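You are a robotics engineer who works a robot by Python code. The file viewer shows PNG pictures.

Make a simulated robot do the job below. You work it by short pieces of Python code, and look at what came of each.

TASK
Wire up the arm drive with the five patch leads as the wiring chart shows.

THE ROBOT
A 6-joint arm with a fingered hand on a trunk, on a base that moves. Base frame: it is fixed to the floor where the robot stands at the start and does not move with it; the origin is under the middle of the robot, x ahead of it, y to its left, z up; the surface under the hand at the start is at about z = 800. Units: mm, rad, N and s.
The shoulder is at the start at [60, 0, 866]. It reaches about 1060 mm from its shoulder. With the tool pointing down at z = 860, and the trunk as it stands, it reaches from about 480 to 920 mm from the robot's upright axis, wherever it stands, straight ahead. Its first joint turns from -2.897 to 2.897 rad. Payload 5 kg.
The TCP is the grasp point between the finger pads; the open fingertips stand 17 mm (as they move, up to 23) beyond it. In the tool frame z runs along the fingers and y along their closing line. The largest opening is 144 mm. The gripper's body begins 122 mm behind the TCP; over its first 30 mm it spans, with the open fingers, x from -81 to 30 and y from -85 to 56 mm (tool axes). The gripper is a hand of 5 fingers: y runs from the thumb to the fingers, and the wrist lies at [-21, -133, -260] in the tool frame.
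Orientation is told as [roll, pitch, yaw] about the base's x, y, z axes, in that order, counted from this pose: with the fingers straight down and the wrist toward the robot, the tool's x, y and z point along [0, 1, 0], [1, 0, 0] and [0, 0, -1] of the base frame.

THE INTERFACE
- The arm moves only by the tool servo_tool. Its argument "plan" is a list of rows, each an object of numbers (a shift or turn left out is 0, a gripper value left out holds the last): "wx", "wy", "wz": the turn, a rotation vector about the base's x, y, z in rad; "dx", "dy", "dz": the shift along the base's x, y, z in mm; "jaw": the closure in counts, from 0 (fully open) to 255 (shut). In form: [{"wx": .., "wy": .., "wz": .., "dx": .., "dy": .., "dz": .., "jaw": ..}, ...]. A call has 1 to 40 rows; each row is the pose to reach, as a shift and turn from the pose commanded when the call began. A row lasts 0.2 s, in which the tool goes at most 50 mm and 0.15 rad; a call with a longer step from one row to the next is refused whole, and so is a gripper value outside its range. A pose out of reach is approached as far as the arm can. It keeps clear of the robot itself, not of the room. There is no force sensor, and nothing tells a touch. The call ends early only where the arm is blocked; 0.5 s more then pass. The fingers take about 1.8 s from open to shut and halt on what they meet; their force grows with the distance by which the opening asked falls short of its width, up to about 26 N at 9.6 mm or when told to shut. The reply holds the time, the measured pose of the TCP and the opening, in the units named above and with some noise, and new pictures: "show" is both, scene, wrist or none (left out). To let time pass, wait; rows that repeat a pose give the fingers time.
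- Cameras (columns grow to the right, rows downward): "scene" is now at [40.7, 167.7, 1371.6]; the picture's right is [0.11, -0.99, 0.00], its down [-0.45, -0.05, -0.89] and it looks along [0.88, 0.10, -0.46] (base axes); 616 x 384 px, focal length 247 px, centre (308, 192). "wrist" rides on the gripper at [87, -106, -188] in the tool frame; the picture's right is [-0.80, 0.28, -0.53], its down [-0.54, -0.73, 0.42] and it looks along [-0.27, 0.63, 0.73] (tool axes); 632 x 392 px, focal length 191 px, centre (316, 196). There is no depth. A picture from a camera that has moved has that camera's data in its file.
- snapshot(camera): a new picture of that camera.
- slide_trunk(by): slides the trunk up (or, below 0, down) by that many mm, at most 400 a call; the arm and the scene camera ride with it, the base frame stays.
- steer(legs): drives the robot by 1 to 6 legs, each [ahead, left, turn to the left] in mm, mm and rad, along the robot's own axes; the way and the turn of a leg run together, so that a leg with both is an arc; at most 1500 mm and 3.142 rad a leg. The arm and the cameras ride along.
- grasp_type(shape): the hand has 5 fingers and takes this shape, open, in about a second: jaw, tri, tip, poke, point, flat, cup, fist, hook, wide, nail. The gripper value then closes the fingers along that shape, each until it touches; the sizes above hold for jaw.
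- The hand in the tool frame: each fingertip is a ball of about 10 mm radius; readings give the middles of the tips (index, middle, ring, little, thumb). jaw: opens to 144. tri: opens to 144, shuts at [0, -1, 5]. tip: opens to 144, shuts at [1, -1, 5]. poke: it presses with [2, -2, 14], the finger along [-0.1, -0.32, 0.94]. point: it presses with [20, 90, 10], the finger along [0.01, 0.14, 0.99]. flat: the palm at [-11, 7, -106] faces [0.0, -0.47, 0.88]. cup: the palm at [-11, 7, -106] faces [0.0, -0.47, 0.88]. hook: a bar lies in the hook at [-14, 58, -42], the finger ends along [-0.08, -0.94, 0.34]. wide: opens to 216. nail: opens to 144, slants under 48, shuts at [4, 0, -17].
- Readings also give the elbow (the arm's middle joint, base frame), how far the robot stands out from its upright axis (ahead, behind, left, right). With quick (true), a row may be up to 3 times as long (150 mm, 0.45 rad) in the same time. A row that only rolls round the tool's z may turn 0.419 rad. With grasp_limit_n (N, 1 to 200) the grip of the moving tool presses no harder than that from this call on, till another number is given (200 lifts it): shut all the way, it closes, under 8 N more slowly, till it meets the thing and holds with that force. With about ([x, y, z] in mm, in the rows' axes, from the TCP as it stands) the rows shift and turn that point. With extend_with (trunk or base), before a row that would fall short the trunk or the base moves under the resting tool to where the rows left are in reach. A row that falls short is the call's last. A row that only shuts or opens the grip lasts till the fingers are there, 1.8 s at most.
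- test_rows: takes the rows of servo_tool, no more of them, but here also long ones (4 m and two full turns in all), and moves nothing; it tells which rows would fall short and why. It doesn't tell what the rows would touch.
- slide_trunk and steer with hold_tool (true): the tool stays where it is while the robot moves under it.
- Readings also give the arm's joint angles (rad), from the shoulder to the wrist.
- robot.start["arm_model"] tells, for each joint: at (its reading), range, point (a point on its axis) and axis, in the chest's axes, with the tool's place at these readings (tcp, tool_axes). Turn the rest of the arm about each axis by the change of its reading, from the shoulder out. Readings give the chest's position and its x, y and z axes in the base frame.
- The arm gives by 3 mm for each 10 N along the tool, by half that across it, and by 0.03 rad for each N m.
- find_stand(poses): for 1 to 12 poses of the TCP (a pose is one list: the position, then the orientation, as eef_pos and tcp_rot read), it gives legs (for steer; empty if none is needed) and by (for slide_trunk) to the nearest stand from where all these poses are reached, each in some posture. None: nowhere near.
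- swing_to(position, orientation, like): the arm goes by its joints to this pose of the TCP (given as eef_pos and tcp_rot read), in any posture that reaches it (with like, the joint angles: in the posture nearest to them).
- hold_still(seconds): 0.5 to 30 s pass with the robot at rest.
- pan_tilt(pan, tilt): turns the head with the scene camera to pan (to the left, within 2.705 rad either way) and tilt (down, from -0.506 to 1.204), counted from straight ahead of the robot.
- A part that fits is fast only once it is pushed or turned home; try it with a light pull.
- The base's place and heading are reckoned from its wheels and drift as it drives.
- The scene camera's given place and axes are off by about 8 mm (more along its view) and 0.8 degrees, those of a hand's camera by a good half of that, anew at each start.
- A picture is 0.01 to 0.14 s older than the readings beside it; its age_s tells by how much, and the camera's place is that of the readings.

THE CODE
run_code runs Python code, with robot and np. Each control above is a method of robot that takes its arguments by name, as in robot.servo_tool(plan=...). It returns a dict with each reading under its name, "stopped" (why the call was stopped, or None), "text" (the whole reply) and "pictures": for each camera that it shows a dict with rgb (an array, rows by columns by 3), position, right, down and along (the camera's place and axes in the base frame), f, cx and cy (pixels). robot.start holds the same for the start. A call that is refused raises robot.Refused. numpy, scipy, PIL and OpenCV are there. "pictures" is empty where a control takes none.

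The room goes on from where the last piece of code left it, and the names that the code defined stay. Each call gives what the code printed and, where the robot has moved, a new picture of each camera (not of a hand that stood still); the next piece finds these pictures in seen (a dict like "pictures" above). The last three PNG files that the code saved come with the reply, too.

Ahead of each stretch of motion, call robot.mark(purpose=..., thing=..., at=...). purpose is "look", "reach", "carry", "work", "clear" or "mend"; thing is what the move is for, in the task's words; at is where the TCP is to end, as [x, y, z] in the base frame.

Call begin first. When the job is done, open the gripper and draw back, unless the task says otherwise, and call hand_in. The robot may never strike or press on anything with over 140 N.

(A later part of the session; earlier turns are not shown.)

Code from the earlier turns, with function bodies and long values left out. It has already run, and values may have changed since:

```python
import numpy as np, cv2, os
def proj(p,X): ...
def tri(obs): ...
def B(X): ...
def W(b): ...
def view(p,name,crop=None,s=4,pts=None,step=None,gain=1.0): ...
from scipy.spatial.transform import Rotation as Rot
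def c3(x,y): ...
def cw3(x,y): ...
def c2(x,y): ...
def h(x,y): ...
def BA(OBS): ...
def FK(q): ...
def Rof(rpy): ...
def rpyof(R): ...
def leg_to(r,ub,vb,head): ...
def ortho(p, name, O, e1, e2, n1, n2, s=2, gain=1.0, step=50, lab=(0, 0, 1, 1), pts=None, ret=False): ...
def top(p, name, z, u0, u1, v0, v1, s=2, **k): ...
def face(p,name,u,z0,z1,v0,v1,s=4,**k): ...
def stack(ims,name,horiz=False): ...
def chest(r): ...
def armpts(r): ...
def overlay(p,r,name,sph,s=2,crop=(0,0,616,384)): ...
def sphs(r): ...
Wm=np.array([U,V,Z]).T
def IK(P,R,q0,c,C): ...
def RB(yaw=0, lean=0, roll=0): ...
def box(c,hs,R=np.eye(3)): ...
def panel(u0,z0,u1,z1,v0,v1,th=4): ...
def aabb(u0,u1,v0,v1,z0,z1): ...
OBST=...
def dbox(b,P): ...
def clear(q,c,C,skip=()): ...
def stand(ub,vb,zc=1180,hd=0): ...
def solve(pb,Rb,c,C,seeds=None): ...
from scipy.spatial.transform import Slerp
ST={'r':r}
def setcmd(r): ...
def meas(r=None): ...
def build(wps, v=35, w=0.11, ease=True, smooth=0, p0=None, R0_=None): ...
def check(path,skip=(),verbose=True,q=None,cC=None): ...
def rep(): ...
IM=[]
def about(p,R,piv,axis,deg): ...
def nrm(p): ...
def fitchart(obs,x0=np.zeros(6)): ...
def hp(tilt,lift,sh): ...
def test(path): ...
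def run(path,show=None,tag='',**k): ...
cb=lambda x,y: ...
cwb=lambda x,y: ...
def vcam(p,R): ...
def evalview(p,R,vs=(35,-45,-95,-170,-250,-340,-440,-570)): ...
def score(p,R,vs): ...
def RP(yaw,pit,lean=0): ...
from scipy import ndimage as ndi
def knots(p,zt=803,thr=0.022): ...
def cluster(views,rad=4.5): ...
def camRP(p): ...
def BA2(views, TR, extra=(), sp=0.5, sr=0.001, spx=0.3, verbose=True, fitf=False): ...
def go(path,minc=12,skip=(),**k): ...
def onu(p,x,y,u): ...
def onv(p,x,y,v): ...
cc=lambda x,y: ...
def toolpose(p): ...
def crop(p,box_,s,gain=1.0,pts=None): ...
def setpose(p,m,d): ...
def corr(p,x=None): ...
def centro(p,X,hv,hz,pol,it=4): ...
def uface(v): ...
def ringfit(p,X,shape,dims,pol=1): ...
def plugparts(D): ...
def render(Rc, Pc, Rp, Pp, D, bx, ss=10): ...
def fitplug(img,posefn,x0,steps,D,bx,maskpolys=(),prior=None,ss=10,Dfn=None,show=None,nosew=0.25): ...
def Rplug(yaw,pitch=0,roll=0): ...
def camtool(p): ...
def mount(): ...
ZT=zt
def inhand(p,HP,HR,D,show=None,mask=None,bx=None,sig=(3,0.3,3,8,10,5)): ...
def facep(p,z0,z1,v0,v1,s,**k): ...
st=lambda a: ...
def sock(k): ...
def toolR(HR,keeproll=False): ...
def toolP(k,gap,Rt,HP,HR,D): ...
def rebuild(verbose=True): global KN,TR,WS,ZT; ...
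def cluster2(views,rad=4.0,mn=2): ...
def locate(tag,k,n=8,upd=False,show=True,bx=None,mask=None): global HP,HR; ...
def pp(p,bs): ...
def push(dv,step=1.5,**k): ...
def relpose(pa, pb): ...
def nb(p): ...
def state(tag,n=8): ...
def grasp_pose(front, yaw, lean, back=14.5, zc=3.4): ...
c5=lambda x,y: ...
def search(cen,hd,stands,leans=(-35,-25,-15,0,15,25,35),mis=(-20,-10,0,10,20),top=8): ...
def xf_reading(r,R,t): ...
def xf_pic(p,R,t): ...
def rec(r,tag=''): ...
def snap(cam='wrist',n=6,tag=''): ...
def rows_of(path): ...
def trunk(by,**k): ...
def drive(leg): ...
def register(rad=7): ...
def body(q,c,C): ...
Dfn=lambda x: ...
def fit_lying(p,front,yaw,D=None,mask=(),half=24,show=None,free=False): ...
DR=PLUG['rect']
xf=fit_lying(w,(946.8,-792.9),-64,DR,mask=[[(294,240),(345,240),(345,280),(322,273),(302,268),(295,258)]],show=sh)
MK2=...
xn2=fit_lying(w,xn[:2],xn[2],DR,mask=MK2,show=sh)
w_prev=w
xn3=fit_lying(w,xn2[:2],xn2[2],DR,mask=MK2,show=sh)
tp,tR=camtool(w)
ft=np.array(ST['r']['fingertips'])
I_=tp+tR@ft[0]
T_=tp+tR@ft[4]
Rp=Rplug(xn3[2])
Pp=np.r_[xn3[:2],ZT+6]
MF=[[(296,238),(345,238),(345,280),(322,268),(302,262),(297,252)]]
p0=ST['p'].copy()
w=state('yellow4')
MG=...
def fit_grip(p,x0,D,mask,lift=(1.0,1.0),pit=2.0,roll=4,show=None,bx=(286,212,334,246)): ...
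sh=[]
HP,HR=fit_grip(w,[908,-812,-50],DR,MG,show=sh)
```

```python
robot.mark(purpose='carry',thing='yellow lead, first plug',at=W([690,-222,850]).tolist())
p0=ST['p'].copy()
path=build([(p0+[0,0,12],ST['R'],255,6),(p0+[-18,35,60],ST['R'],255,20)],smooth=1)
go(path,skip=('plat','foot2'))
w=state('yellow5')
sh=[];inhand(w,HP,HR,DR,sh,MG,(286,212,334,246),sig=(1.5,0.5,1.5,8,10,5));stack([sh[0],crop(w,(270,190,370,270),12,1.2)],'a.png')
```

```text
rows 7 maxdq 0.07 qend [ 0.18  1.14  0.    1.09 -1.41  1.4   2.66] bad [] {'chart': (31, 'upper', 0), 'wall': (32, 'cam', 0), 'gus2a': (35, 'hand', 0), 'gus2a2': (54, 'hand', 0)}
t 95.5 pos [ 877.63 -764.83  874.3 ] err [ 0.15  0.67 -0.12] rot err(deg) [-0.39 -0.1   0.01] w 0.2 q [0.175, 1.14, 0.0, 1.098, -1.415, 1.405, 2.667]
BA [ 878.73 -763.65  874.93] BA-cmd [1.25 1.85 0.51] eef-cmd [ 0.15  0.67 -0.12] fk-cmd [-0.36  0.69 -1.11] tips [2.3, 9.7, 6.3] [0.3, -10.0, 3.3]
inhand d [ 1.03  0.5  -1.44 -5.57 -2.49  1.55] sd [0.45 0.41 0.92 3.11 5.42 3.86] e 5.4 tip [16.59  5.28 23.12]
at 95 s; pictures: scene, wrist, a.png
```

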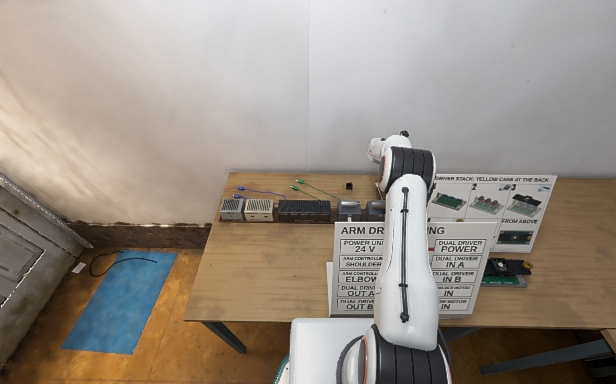

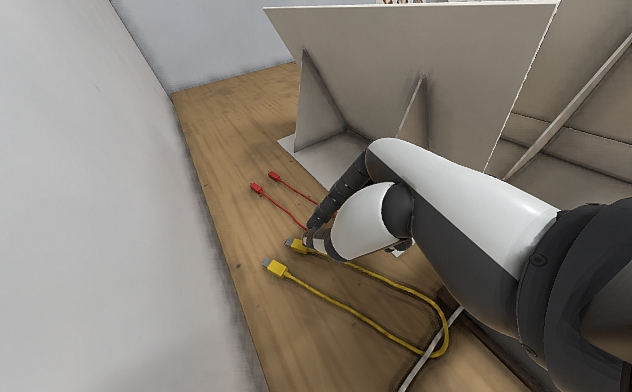

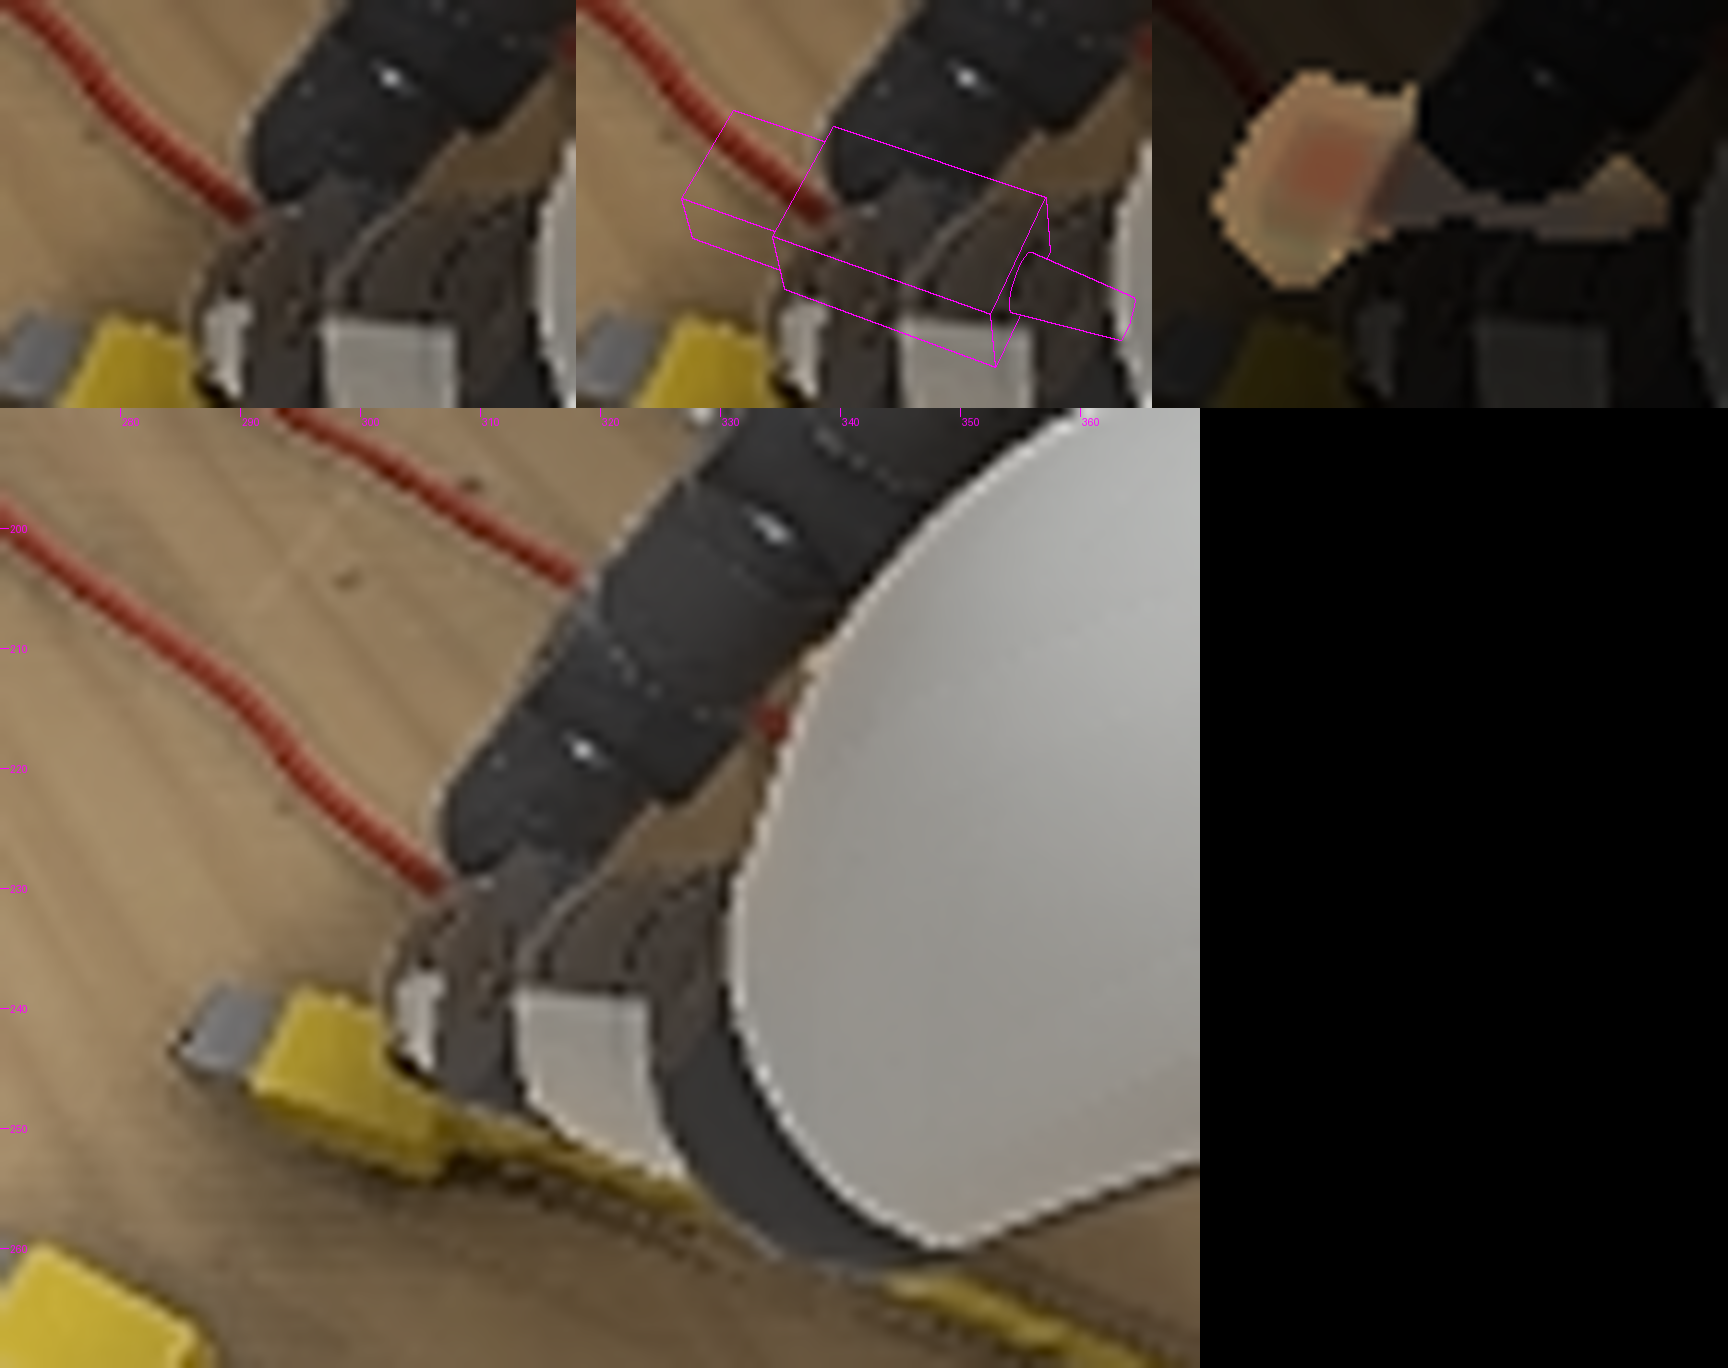

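```python
sh=[];xn=fit_lying(w,(907,-813),-52,DR,mask=[[(301.5,236),(302.5,243),(306,247.5),(313,249.5),(326,255),(345,255),(345,215),(305,215)]],show=sh)
ws=[p for p in IM if p.get('tag','').startswith('yellow')]
ims=[]
for p in (ws[0],ws[1],ws[4]):
    a=p['rgb'][0:200,0:200].mean(2);a=a-ndi.gaussian_filter(a,8);q=dict(p);b=np.zeros_like(p['rgb']);b[:200,:200]=np.clip(128+a*12,0,255)[...,None];q['rgb']=b
    ims.append(crop(q,(0,0,200,200),3))
stack(ims,'b.png',True);stack(sh,'a.png')
```

```text
[ 904.53 -808.65  -55.83] [0.24 0.22 0.68] 6.5
at 95 s; pictures: b.png, a.png
```

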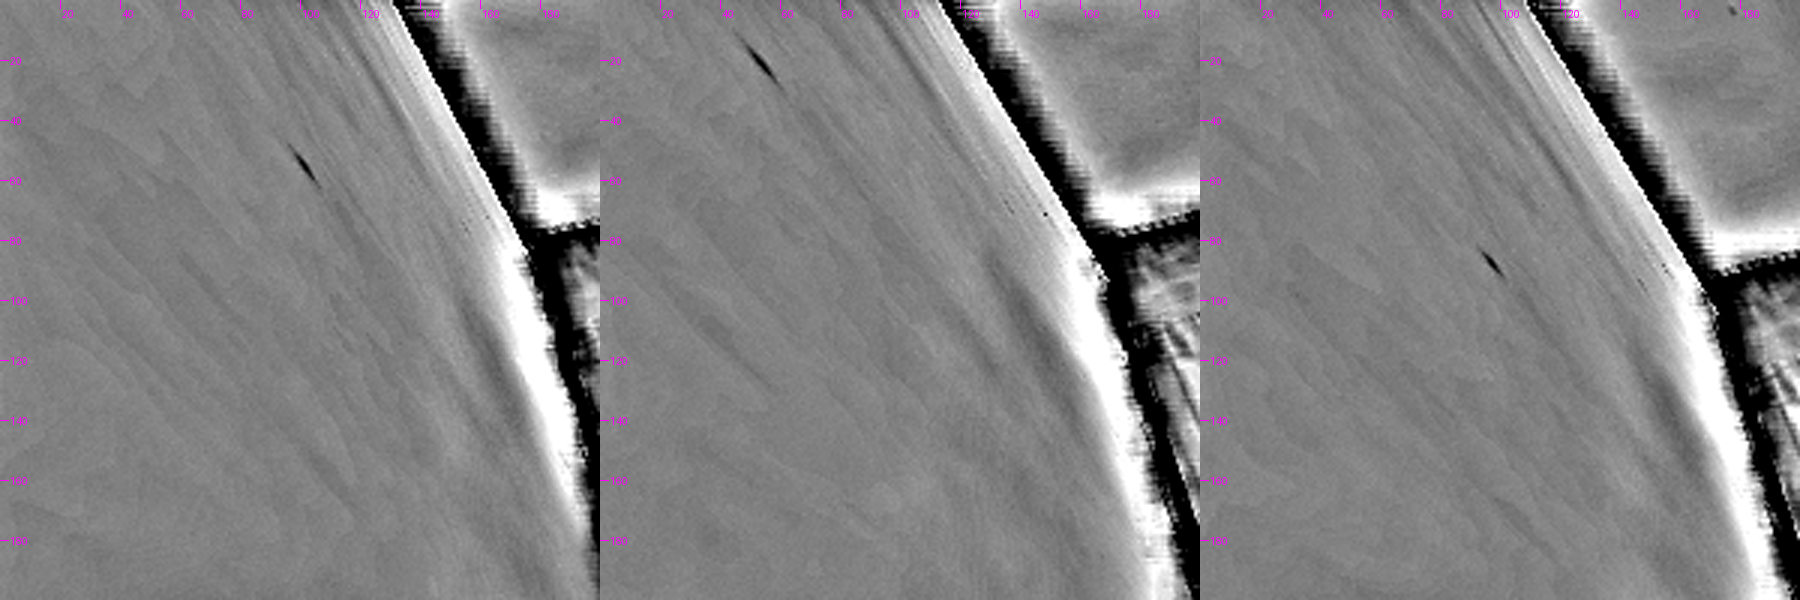

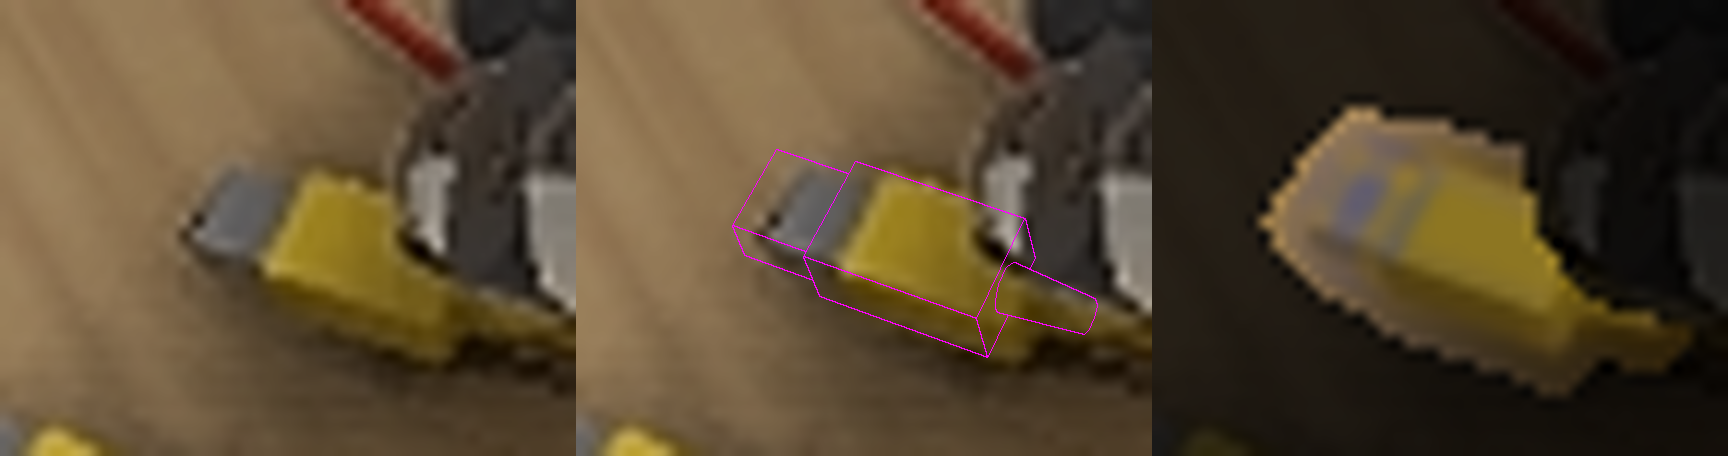

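```python
MH=[[(301.5,236),(302.5,243),(306,247.5),(313,249.5),(326,255),(345,255),(345,215),(305,215)]]
sh=[];xn=fit_lying(w,(902,-804),-53,DR,mask=MH,show=sh);stack(sh,'a.png')
X=tri([(corr(ws[0]),101.5,54.3),(corr(ws[1]),54,21),(corr(ws[4]),97.3,87.5)]);print(X)
```

```text
[ 902.16 -804.67  -54.37] [0.12 0.12 0.42] 5.3
(array([1421.67,   18.99, 1025.47]), [array([0. , 0.3]), array([-0.3, -0.1]), array([ 0.2, -0.2])])
at 95 s; pictures: a.png
```

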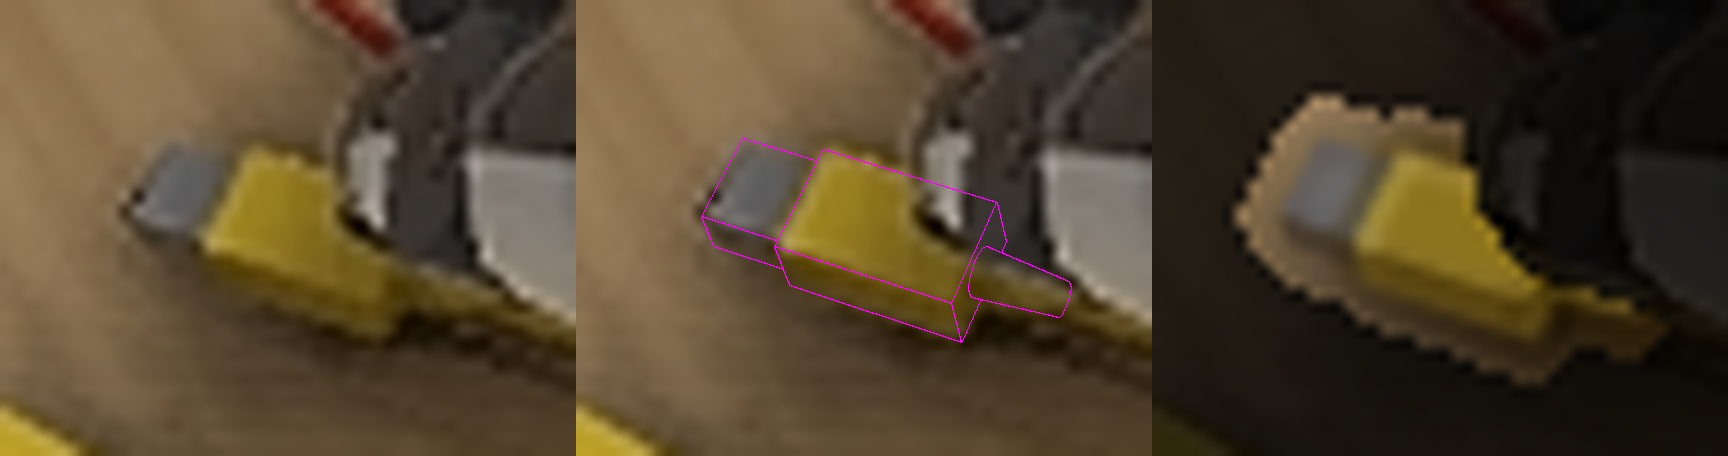

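```python
OBST['wall']=aabb(1016,1200,2000,-3000,0,3000)
hdn=xn[2];cen=np.array(xn[:2])-13.5*np.array([np.cos(np.radians(hdn)),np.sin(np.radians(hdn))]);print(cen)
c_,C_=chest(ST['r']);q0=np.array(ST['r']['joint angles'])
for yaw in (-25,-30,-35,-40,-45):
    for lean in (-12,-16,-20,-24):
        p,R=grasp_pose(cen,yaw,lean,back=0);p[2]-=18
        q,e=IK(W(p),Wm@R,q0,c_,C_);print(yaw,lean,round(e,3),np.round(q,2),clear(q,c_,C_,('plat','foot2'))[:4])
```

```text
[ 894.3  -793.69]
-25 -12 0.0 [ 0.31  1.31  0.    0.8  -1.13  1.27  1.83] [(9, 'wall', 'cam'), (30, 'gus2a', 'hand'), (40, 'chart', 'upper'), (47, 'gus2a2', 'hand')]
-25 -16 0.0 [ 0.3   1.25  0.    0.93 -1.17  1.16  1.99] [(23, 'wall', 'cam'), (24, 'gus2a', 'hand'), (41, 'gus2a2', 'hand'), (50, 'chart2', 'fore')]
-25 -20 0.0 [ 0.3   1.21  0.    1.03 -1.22  1.07  2.15] [(17, 'gus2a', 'hand'), (36, 'gus2a2', 'hand'), (36, 'wall', 'cam'), (49, 'chart2', 'fore')]
-25 -24 0.0 [ 0.3   1.18  0.    1.12 -1.29  0.99  2.32] [(12, 'gus2a', 'hand'), (32, 'gus2a2', 'hand'), (49, 'chart2', 'fore'), (50, 'wall', 'cam')]
-30 -12 0.0 [ 0.3   1.38  0.    0.67 -1.14  1.4   1.8 ] [(2, 'wall', 'cam'), (19, 'chart', 'upper'), (32, 'gus2a', 'hand'), (49, 'gus2a2', 'hand')]
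-30 -16 0.0 [ 0.3   1.3   0.    0.83 -1.16  1.27  1.97] [(15, 'wall', 'cam'), (26, 'gus2a', 'hand'), (43, 'chart', 'upper'), (44, 'gus2a2', 'hand')]
-30 -20 0.0 [ 0.29  1.26  0.    0.94 -1.2   1.18  2.13] [(20, 'gus2a', 'hand'), (28, 'wall', 'cam'), (39, 'gus2a2', 'hand'), (56, 'chart2', 'fore')]
-30 -24 0.0 [ 0.28  1.22  0.    1.04 -1.26  1.1   2.29] [(15, 'gus2a', 'hand'), (35, 'gus2a2', 'hand'), (41, 'wall', 'cam'), (57, 'chart2', 'fore')]
-35 -12 0.0 [ 0.3   1.47  0.    0.49 -1.16  1.55  1.75] [(-13, 'chart', 'upper'), (-5, 'wall', 'cam'), (35, 'gus2a', 'hand'), (51, 'gus2a2', 'hand')]
-35 -16 0.0 [ 0.29  1.37  0.    0.7  -1.16  1.4   1.94] [(7, 'wall', 'cam'), (21, 'chart', 'upper'), (29, 'gus2a', 'hand'), (47, 'gus2a2', 'hand')]
-35 -20 0.0 [ 0.28  1.31  0.    0.84 -1.19  1.29  2.11] [(20, 'wall', 'cam'), (24, 'gus2a', 'hand'), (41, 'chart', 'upper'), (43, 'gus2a2', 'hand')]
-35 -24 0.0 [ 0.27  1.27  0.    0.94 -1.24  1.21  2.26] [(20, 'gus2a', 'hand'), (32, 'wall', 'cam'), (40, 'gus2a2', 'hand'), (56, 'chart', 'upper')]
-40 -12 0.017 [ 0.29  1.65  0.    0.15 -1.22  1.78  1.62] [(-50, 'chart', 'upper'), (-6, 'wall', 'cam'), (35, 'gus2a', 'hand'), (50, 'chart2', 'fore')]
-40 -16 0.0 [ 0.29  1.46  0.    0.52 -1.18  1.55  1.89] [(-10, 'chart', 'upper'), (1, 'wall', 'cam'), (34, 'gus2a', 'hand'), (51, 'gus2a2', 'hand')]
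-40 -20 0.0 [ 0.28  1.38  0.    0.7  -1.19  1.42  2.07] [(12, 'wall', 'cam'), (18, 'chart', 'upper'), (30, 'gus2a', 'hand'), (48, 'gus2a2', 'hand')]
-40 -24 0.0 [ 0.27  1.33  0.    0.83 -1.23  1.33  2.23] [(24, 'wall', 'cam'), (26, 'gus2a', 'hand'), (36, 'chart', 'upper'), (45, 'gus2a2', 'hand')]
-45 -12 0.088 [ 0.29  1.78  0.   -0.09 -1.27  1.97  1.53] [(-48, 'chart', 'upper'), (9, 'wall', 'cam'), (25, 'gusset', 'upper'), (27, 'gus2a', 'hand')]
-45 -16 0.016 [ 0.28  1.6   0.    0.27 -1.22  1.74  1.8 ] [(-49, 'chart', 'upper'), (-1, 'wall', 'cam'), (36, 'gus2a', 'hand'), (53, 'gus2a2', 'hand')]
-45 -20 0.0 [ 0.27  1.48  0.    0.51 -1.21  1.58  2.01] [(-14, 'chart', 'upper'), (6, 'wall', 'cam'), (35, 'gus2a', 'hand'), (54, 'gus2a2', 'hand')]
-45 -24 0.0 [ 0.26  1.4   0.    0.68 -1.23  1.46  2.18] [(11, 'chart', 'upper'), (17, 'wall', 'cam'), (33, 'gus2a', 'hand'), (52, 'gus2a2', 'hand')]
at 95 s; pictures: none, as the robot has not moved
```

```python
robot.mark(purpose='mend',thing='yellow lead, first plug: grip anew with the nails',at=W([cen[0],cen[1],800]).tolist())
r=rec(robot.grasp_type(shape='nail'));ST['r']=r;ST['jaw']=0;print(r['width'],r['fingertips'],r['stopped'])
Ry=RB(-31,-18);Ph=np.r_[cen,ZT+22]+Ry@[-4,0,0]
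path=build([(ST['p']*0.5+Ph*0.5+[0,0,12],Slerp([0,1],Rot.from_matrix([ST['R'],Ry]))(0.6).as_matrix(),150),(Ph,Ry,203)],v=20,smooth=1)
go(path,skip=('plat','foot2'))
w=state('yellow6');print(ST['r']['fingertips'])
view(w,'a.png',(270,180,380,280),s=12,gain=1.3)
```

```text
132.3 [[0.3, 79.8, 4.7], [-11.9, -5.4, -67.2], [-34.8, -9.9, -79.9], [-52.7, -11.7, -88.2], [1.4, -77.0, 4.3]] None
rows 9 maxdq 0.12 qend [ 0.29  1.24  0.    0.91 -1.18  1.26  2.03] bad [] {'gus2a': (29, 'hand', 8), 'wall': (21, 'cam', 8), 'gus2a2': (40, 'hand', 7), 'chart2': (64, 'fore', 8), 'chart': (66, 'upper', 8)}
t 98.8 pos [ 889.64 -792.06  819.3 ] err [-1.39 -0.33 -0.98] rot err(deg) [ 0.05 -0.02 -0.26] w 34.8 q [0.29, 1.234, 0.0, 0.916, -1.178, 1.253, 2.044]
BA [ 890.53 -790.09  819.8 ] BA-cmd [-0.51  1.65 -0.48] eef-cmd [-1.39 -0.33 -0.98] fk-cmd [-1.09  1.11 -1.21] tips [3.3, 26.2, -15.7] [1.4, -27.5, -17.2]
[[3.3, 26.2, -15.7], [-11.9, -5.4, -67.2], [-34.8, -9.9, -79.9], [-50.7, -12.1, -87.6], [1.4, -27.5, -17.2]]
at 99 s; pictures: scene, wrist, a.png
```

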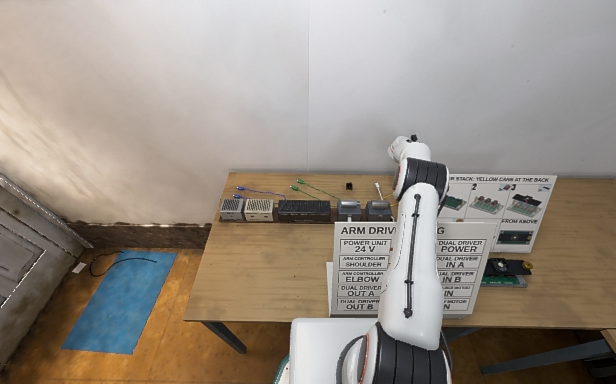

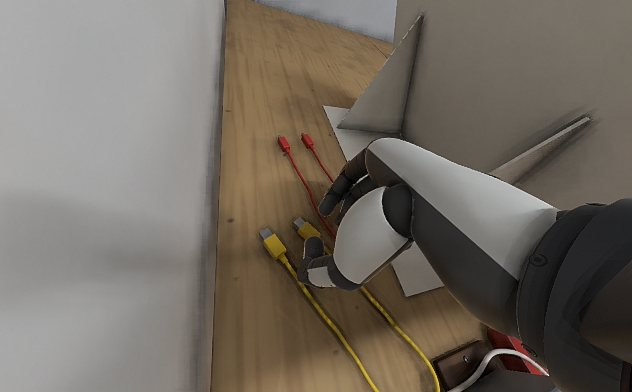

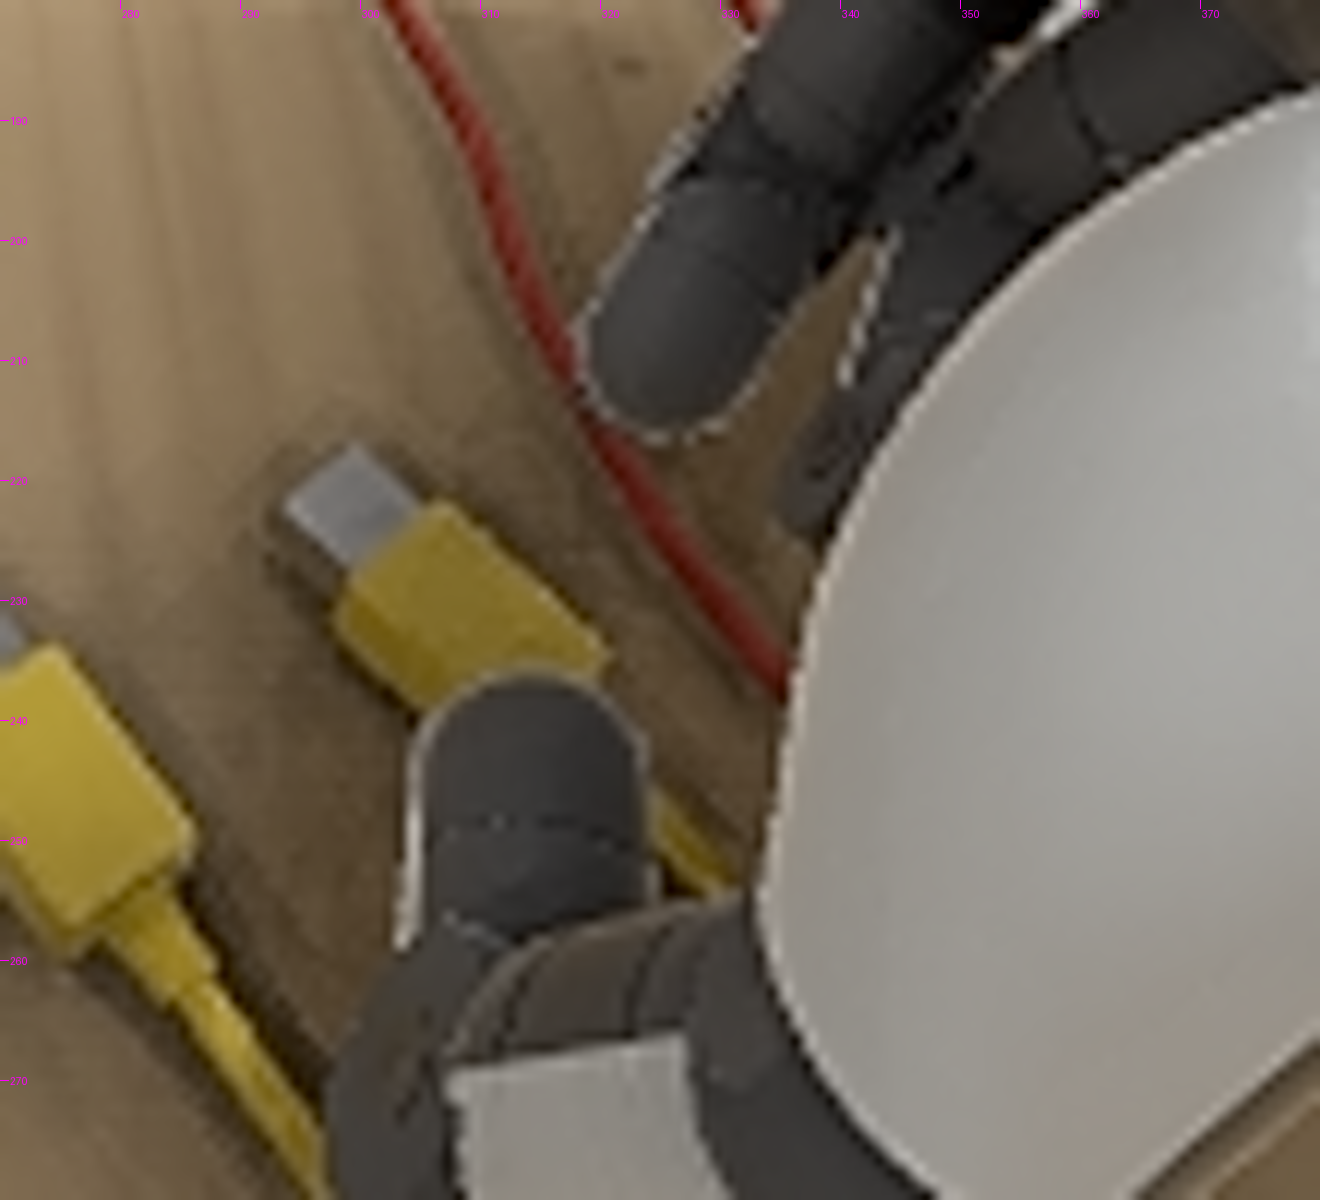

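```python
sh=[];xn=fit_lying(w,xn[:2],xn[2],DR,mask=[[(303,262),(303.5,244),(306,238.5),(312,235),(318,235.5),(323,240),(325,246),(326,262)]],show=sh)
hdn=xn[2];cen=np.array(xn[:2])-13.5*np.array([np.cos(np.radians(hdn)),np.sin(np.radians(hdn))]);print(cen)
tp,tR=camtool(w);off=0.6*(tp-ST['p'])+0.4*(B(ST['r']['eef_pos'])-ST['p']);off[2]=0.5
MIDN=np.array([2.6,0,-16.5])
Pc=np.r_[cen,ZT+11.5]-Ry@MIDN-off;print(Pc)
path=build([(Pc+[0,0,12],Ry,213,8),(Pc,Ry,213,4)])
go(path,skip=('plat','foot2'))
w=state('yellow7');tp,tR=camtool(w);ft=np.array(ST['r']['fingertips']);print('index',tp+tR@ft[0],'thumb',tp+tR@ft[4],ZT)
stack([sh[0],crop(w,(270,190,370,270),12,1.3)],'a.png')
```

```text
[ 901.72 -804.34  -53.03] [0.08 0.1  0.31] 4.7
[ 893.6  -793.55]
[ 896.71 -795.76  794.  ]
rows 7 maxdq 0.03 qend [ 0.29  1.32  0.    0.82 -1.18  1.26  2.02] bad [] {'wall': (15, 'cam', 2), 'gus2a': (27, 'hand', 5), 'gus2a2': (42, 'hand', 0), 'chart': (38, 'upper', 6), 'chart2': (54, 'fore', 5)}
t 100.6 pos [ 896.38 -796.49  793.  ] err [-0.33 -0.73 -1.  ] rot err(deg) [-0.12  0.02 -0.14] w 23.9 q [0.293, 1.316, 0.0, 0.826, -1.178, 1.258, 2.033]
BA [ 896.76 -795.17  794.93] BA-cmd [0.05 0.58 0.93] eef-cmd [-0.33 -0.73 -1.  ] fk-cmd [-1.03  0.9  -0.51] tips [4.3, 22.2, -15.6] [3.0, -22.6, -18.2]
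index [ 884.59 -813.74  811.11] thumb [ 906.05 -774.36  813.14] 799.6591435934985
at 101 s; pictures: scene, wrist, a.png
```

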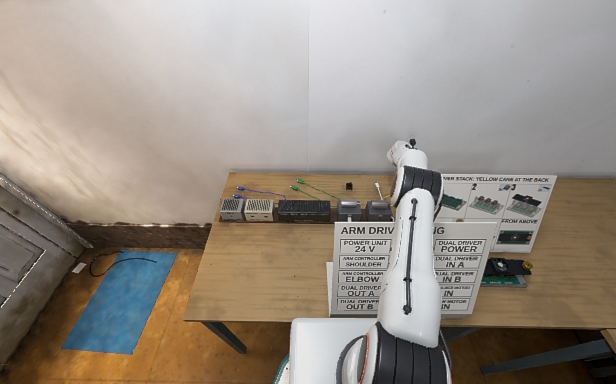

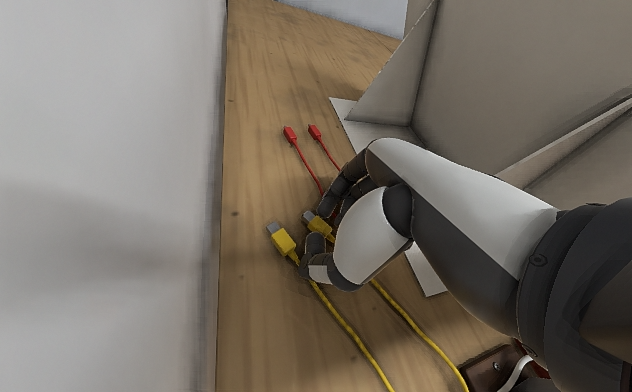

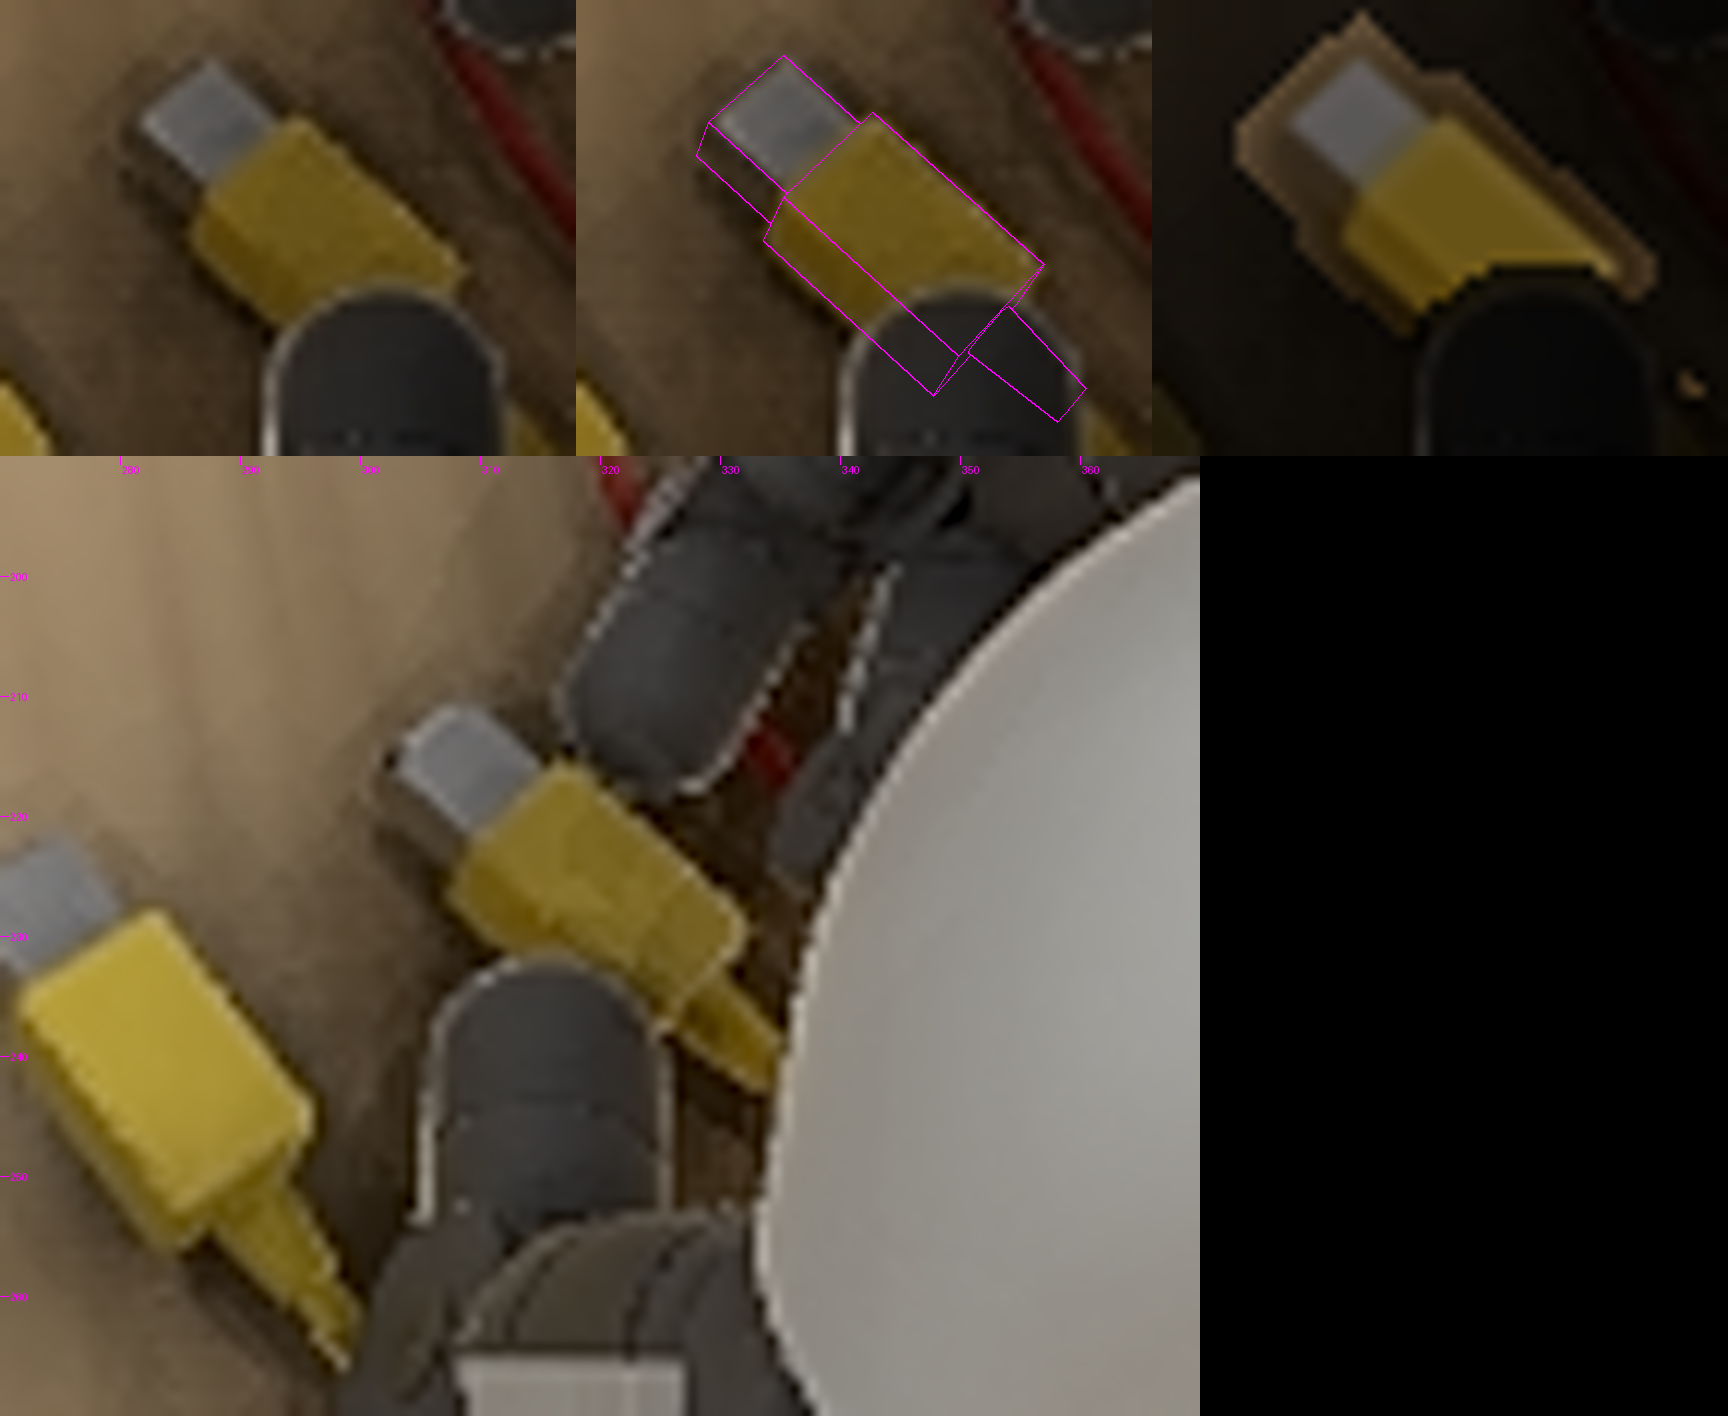

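```python
push([0,0,-2.5],step=1.3)
w=state('yellow8');tp,tR=camtool(w);ft=np.array(ST['r']['fingertips']);print('index',tp+tR@ft[0],'thumb',tp+tR@ft[4],ZT)
stack([crop(IM[-2],(280,190,360,260),10,1.3),crop(w,(280,190,360,260),10,1.3)],'a.png',True)
```

```text
t 101.3 pos [ 896.59 -796.41  792.6 ] err [-0.12 -0.66  1.1 ] rot err(deg) [-0.18 -0.08 -0.14] w 25.0 q [0.293, 1.319, 0.0, 0.82, -1.178, 1.258, 2.033]
BA [ 896.84 -795.15  794.3 ] BA-cmd [0.13 0.61 2.8 ] eef-cmd [-0.12 -0.66  1.1 ] fk-cmd [0.16 0.77 2.53] tips [3.1, 21.6, -16.4] [3.0, -22.6, -18.2]
index [ 883.77 -812.47  810.86] thumb [ 906.12 -774.33  812.51] 799.7968022266065
at 101 s; pictures: scene, wrist, a.png
```

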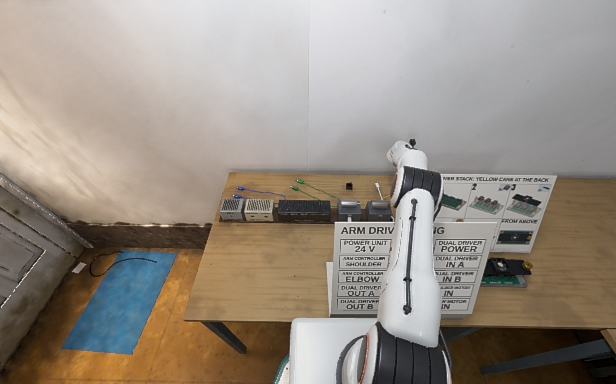

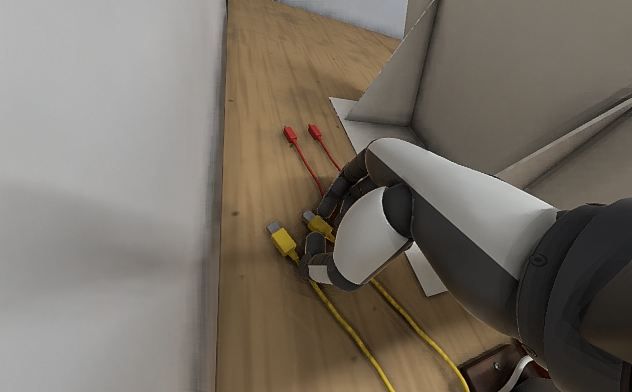

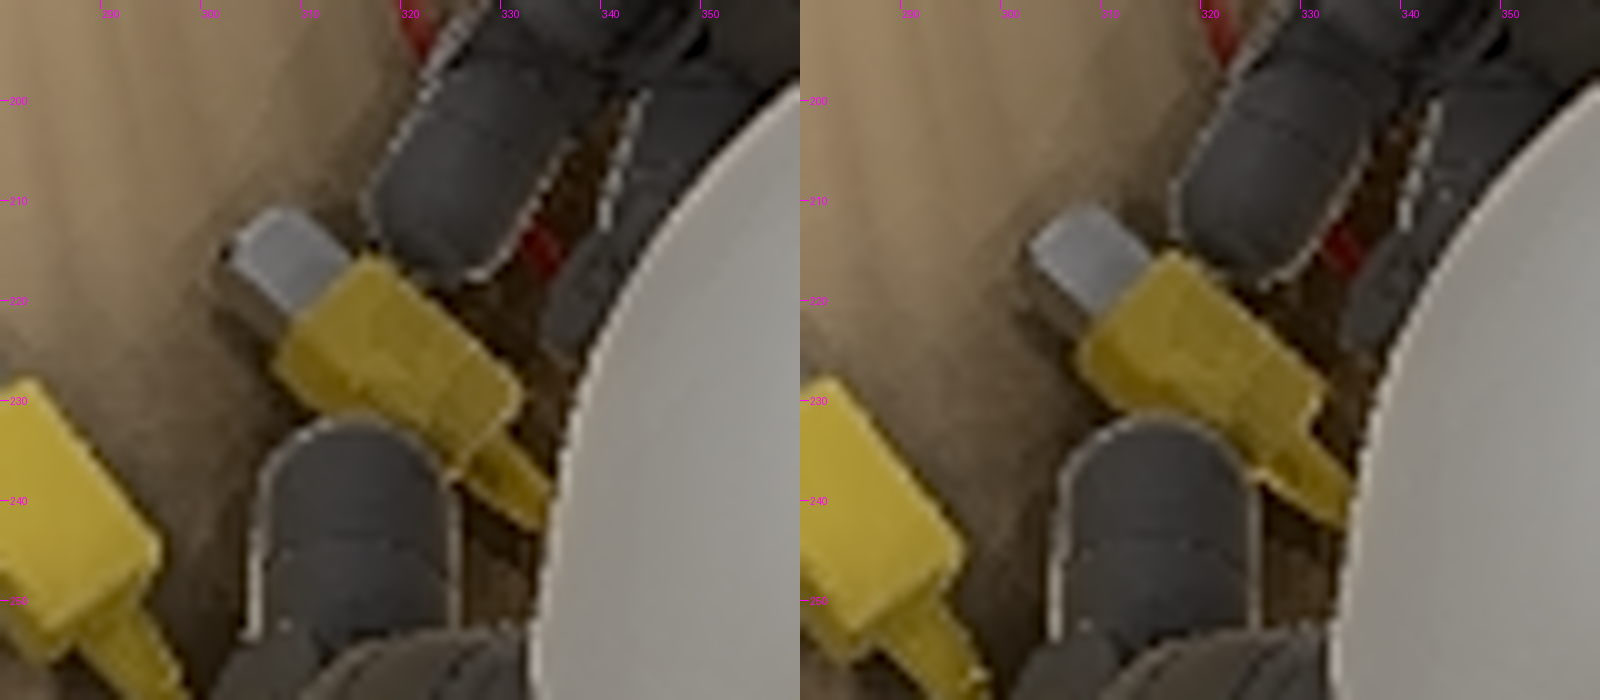

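```python
run([(ST['p']+[0,0,0.5],ST['R'],255)]+[(ST['p']+[0,0,0.5],ST['R'],255)],grasp_limit_n=6)
w=state('yellow9');tp,tR=camtool(w);ft=np.array(ST['r']['fingertips']);print('index',tp+tR@ft[0],'thumb',tp+tR@ft[4],ZT)
stack([crop(IM[-2],(280,190,360,260),10,1.3),crop(w,(280,190,360,260),10,1.3)],'a.png',True)
```

```text
t 102.2 pos [ 894.54 -796.49  792.8 ] err [-2.17 -0.74  0.8 ] rot err(deg) [-0.02 -0.04 -0.14] w 16.1 q [0.293, 1.318, 0.0, 0.824, -1.178, 1.257, 2.035]
BA [ 896.48 -794.71  793.96] BA-cmd [-0.23  1.05  1.96] eef-cmd [-2.17 -0.74  0.8 ] fk-cmd [-0.63  0.95  0.88] tips [3.8, 16.9, -16.1] [3.9, -20.0, -19.7]
index [ 886.54 -808.42  810.47] thumb [ 904.76 -776.31  813.87] 799.9745538945594
at 102 s; pictures: scene, wrist, a.png
```

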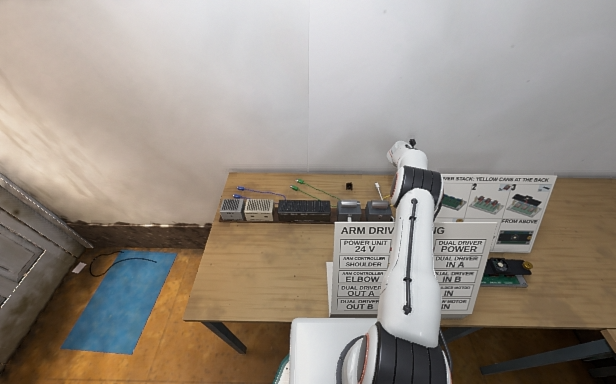

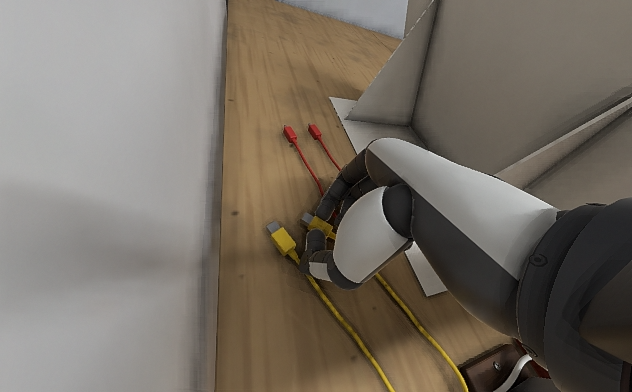

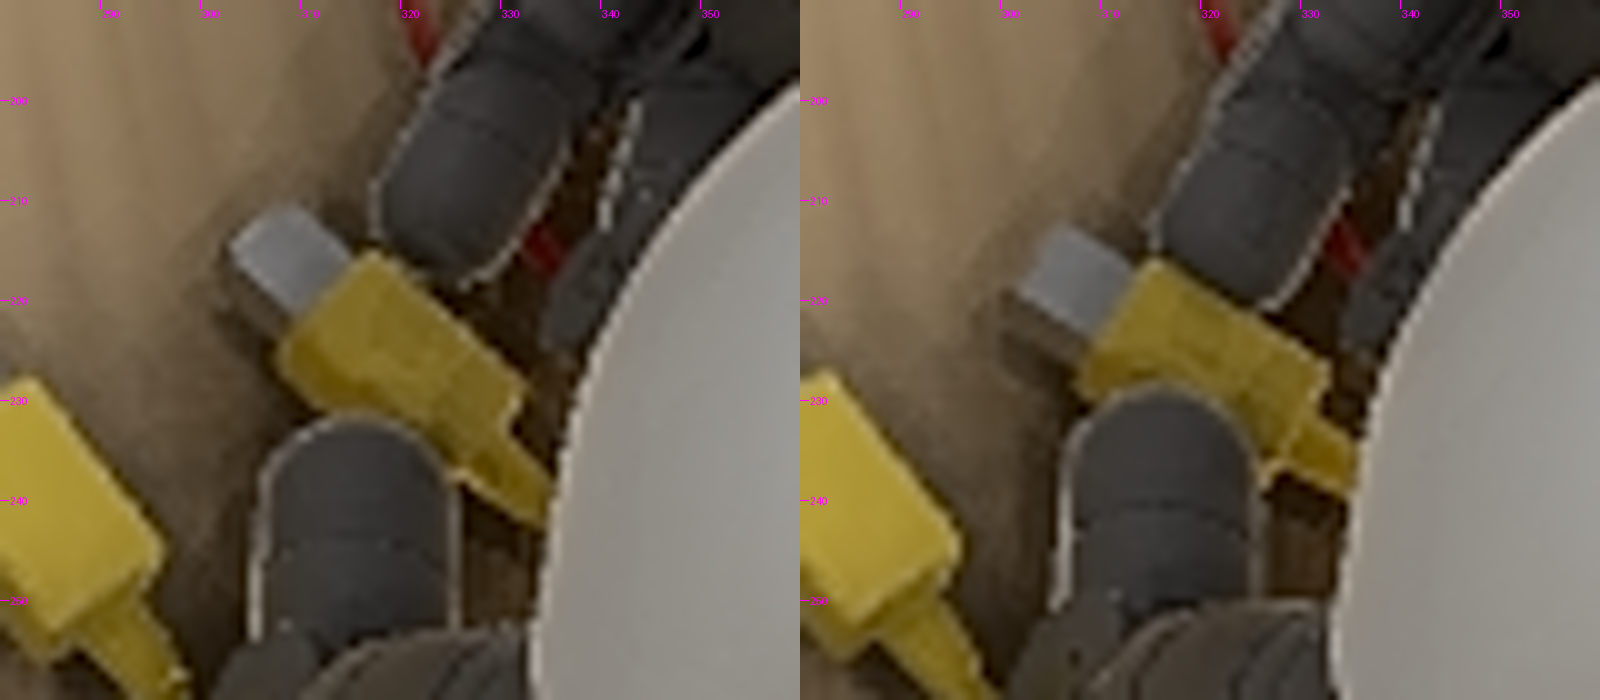

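```python
run([(ST['p'],ST['R'],255)]*3,grasp_limit_n=200)
w=state('yellow10');tp,tR=camtool(w);ft=np.array(ST['r']['fingertips']);print('index',tp+tR@ft[0],'thumb',tp+tR@ft[4],ZT)
stack([crop(IM[-2],(280,190,360,260),10,1.3),crop(w,(280,190,360,260),10,1.3)],'a.png',True)
```

```text
t 103.3 pos [ 894.82 -796.07  792.8 ] err [-1.89 -0.31  0.8 ] rot err(deg) [-0.08 -0.14 -0.14] w 11.3 q [0.293, 1.318, 0.0, 0.824, -1.176, 1.257, 2.035]
BA [ 896.55 -794.42  793.32] BA-cmd [-0.16  1.34  1.32] eef-cmd [-1.89 -0.31  0.8 ] fk-cmd [-0.66  1.36  0.75] tips [4.4, 15.0, -16.6] [2.9, -16.7, -19.7]
index [ 887.93 -806.74  810.46] thumb [ 902.29 -778.37  812.94] 800.3662496774422
at 103 s; pictures: scene, wrist, a.png
```

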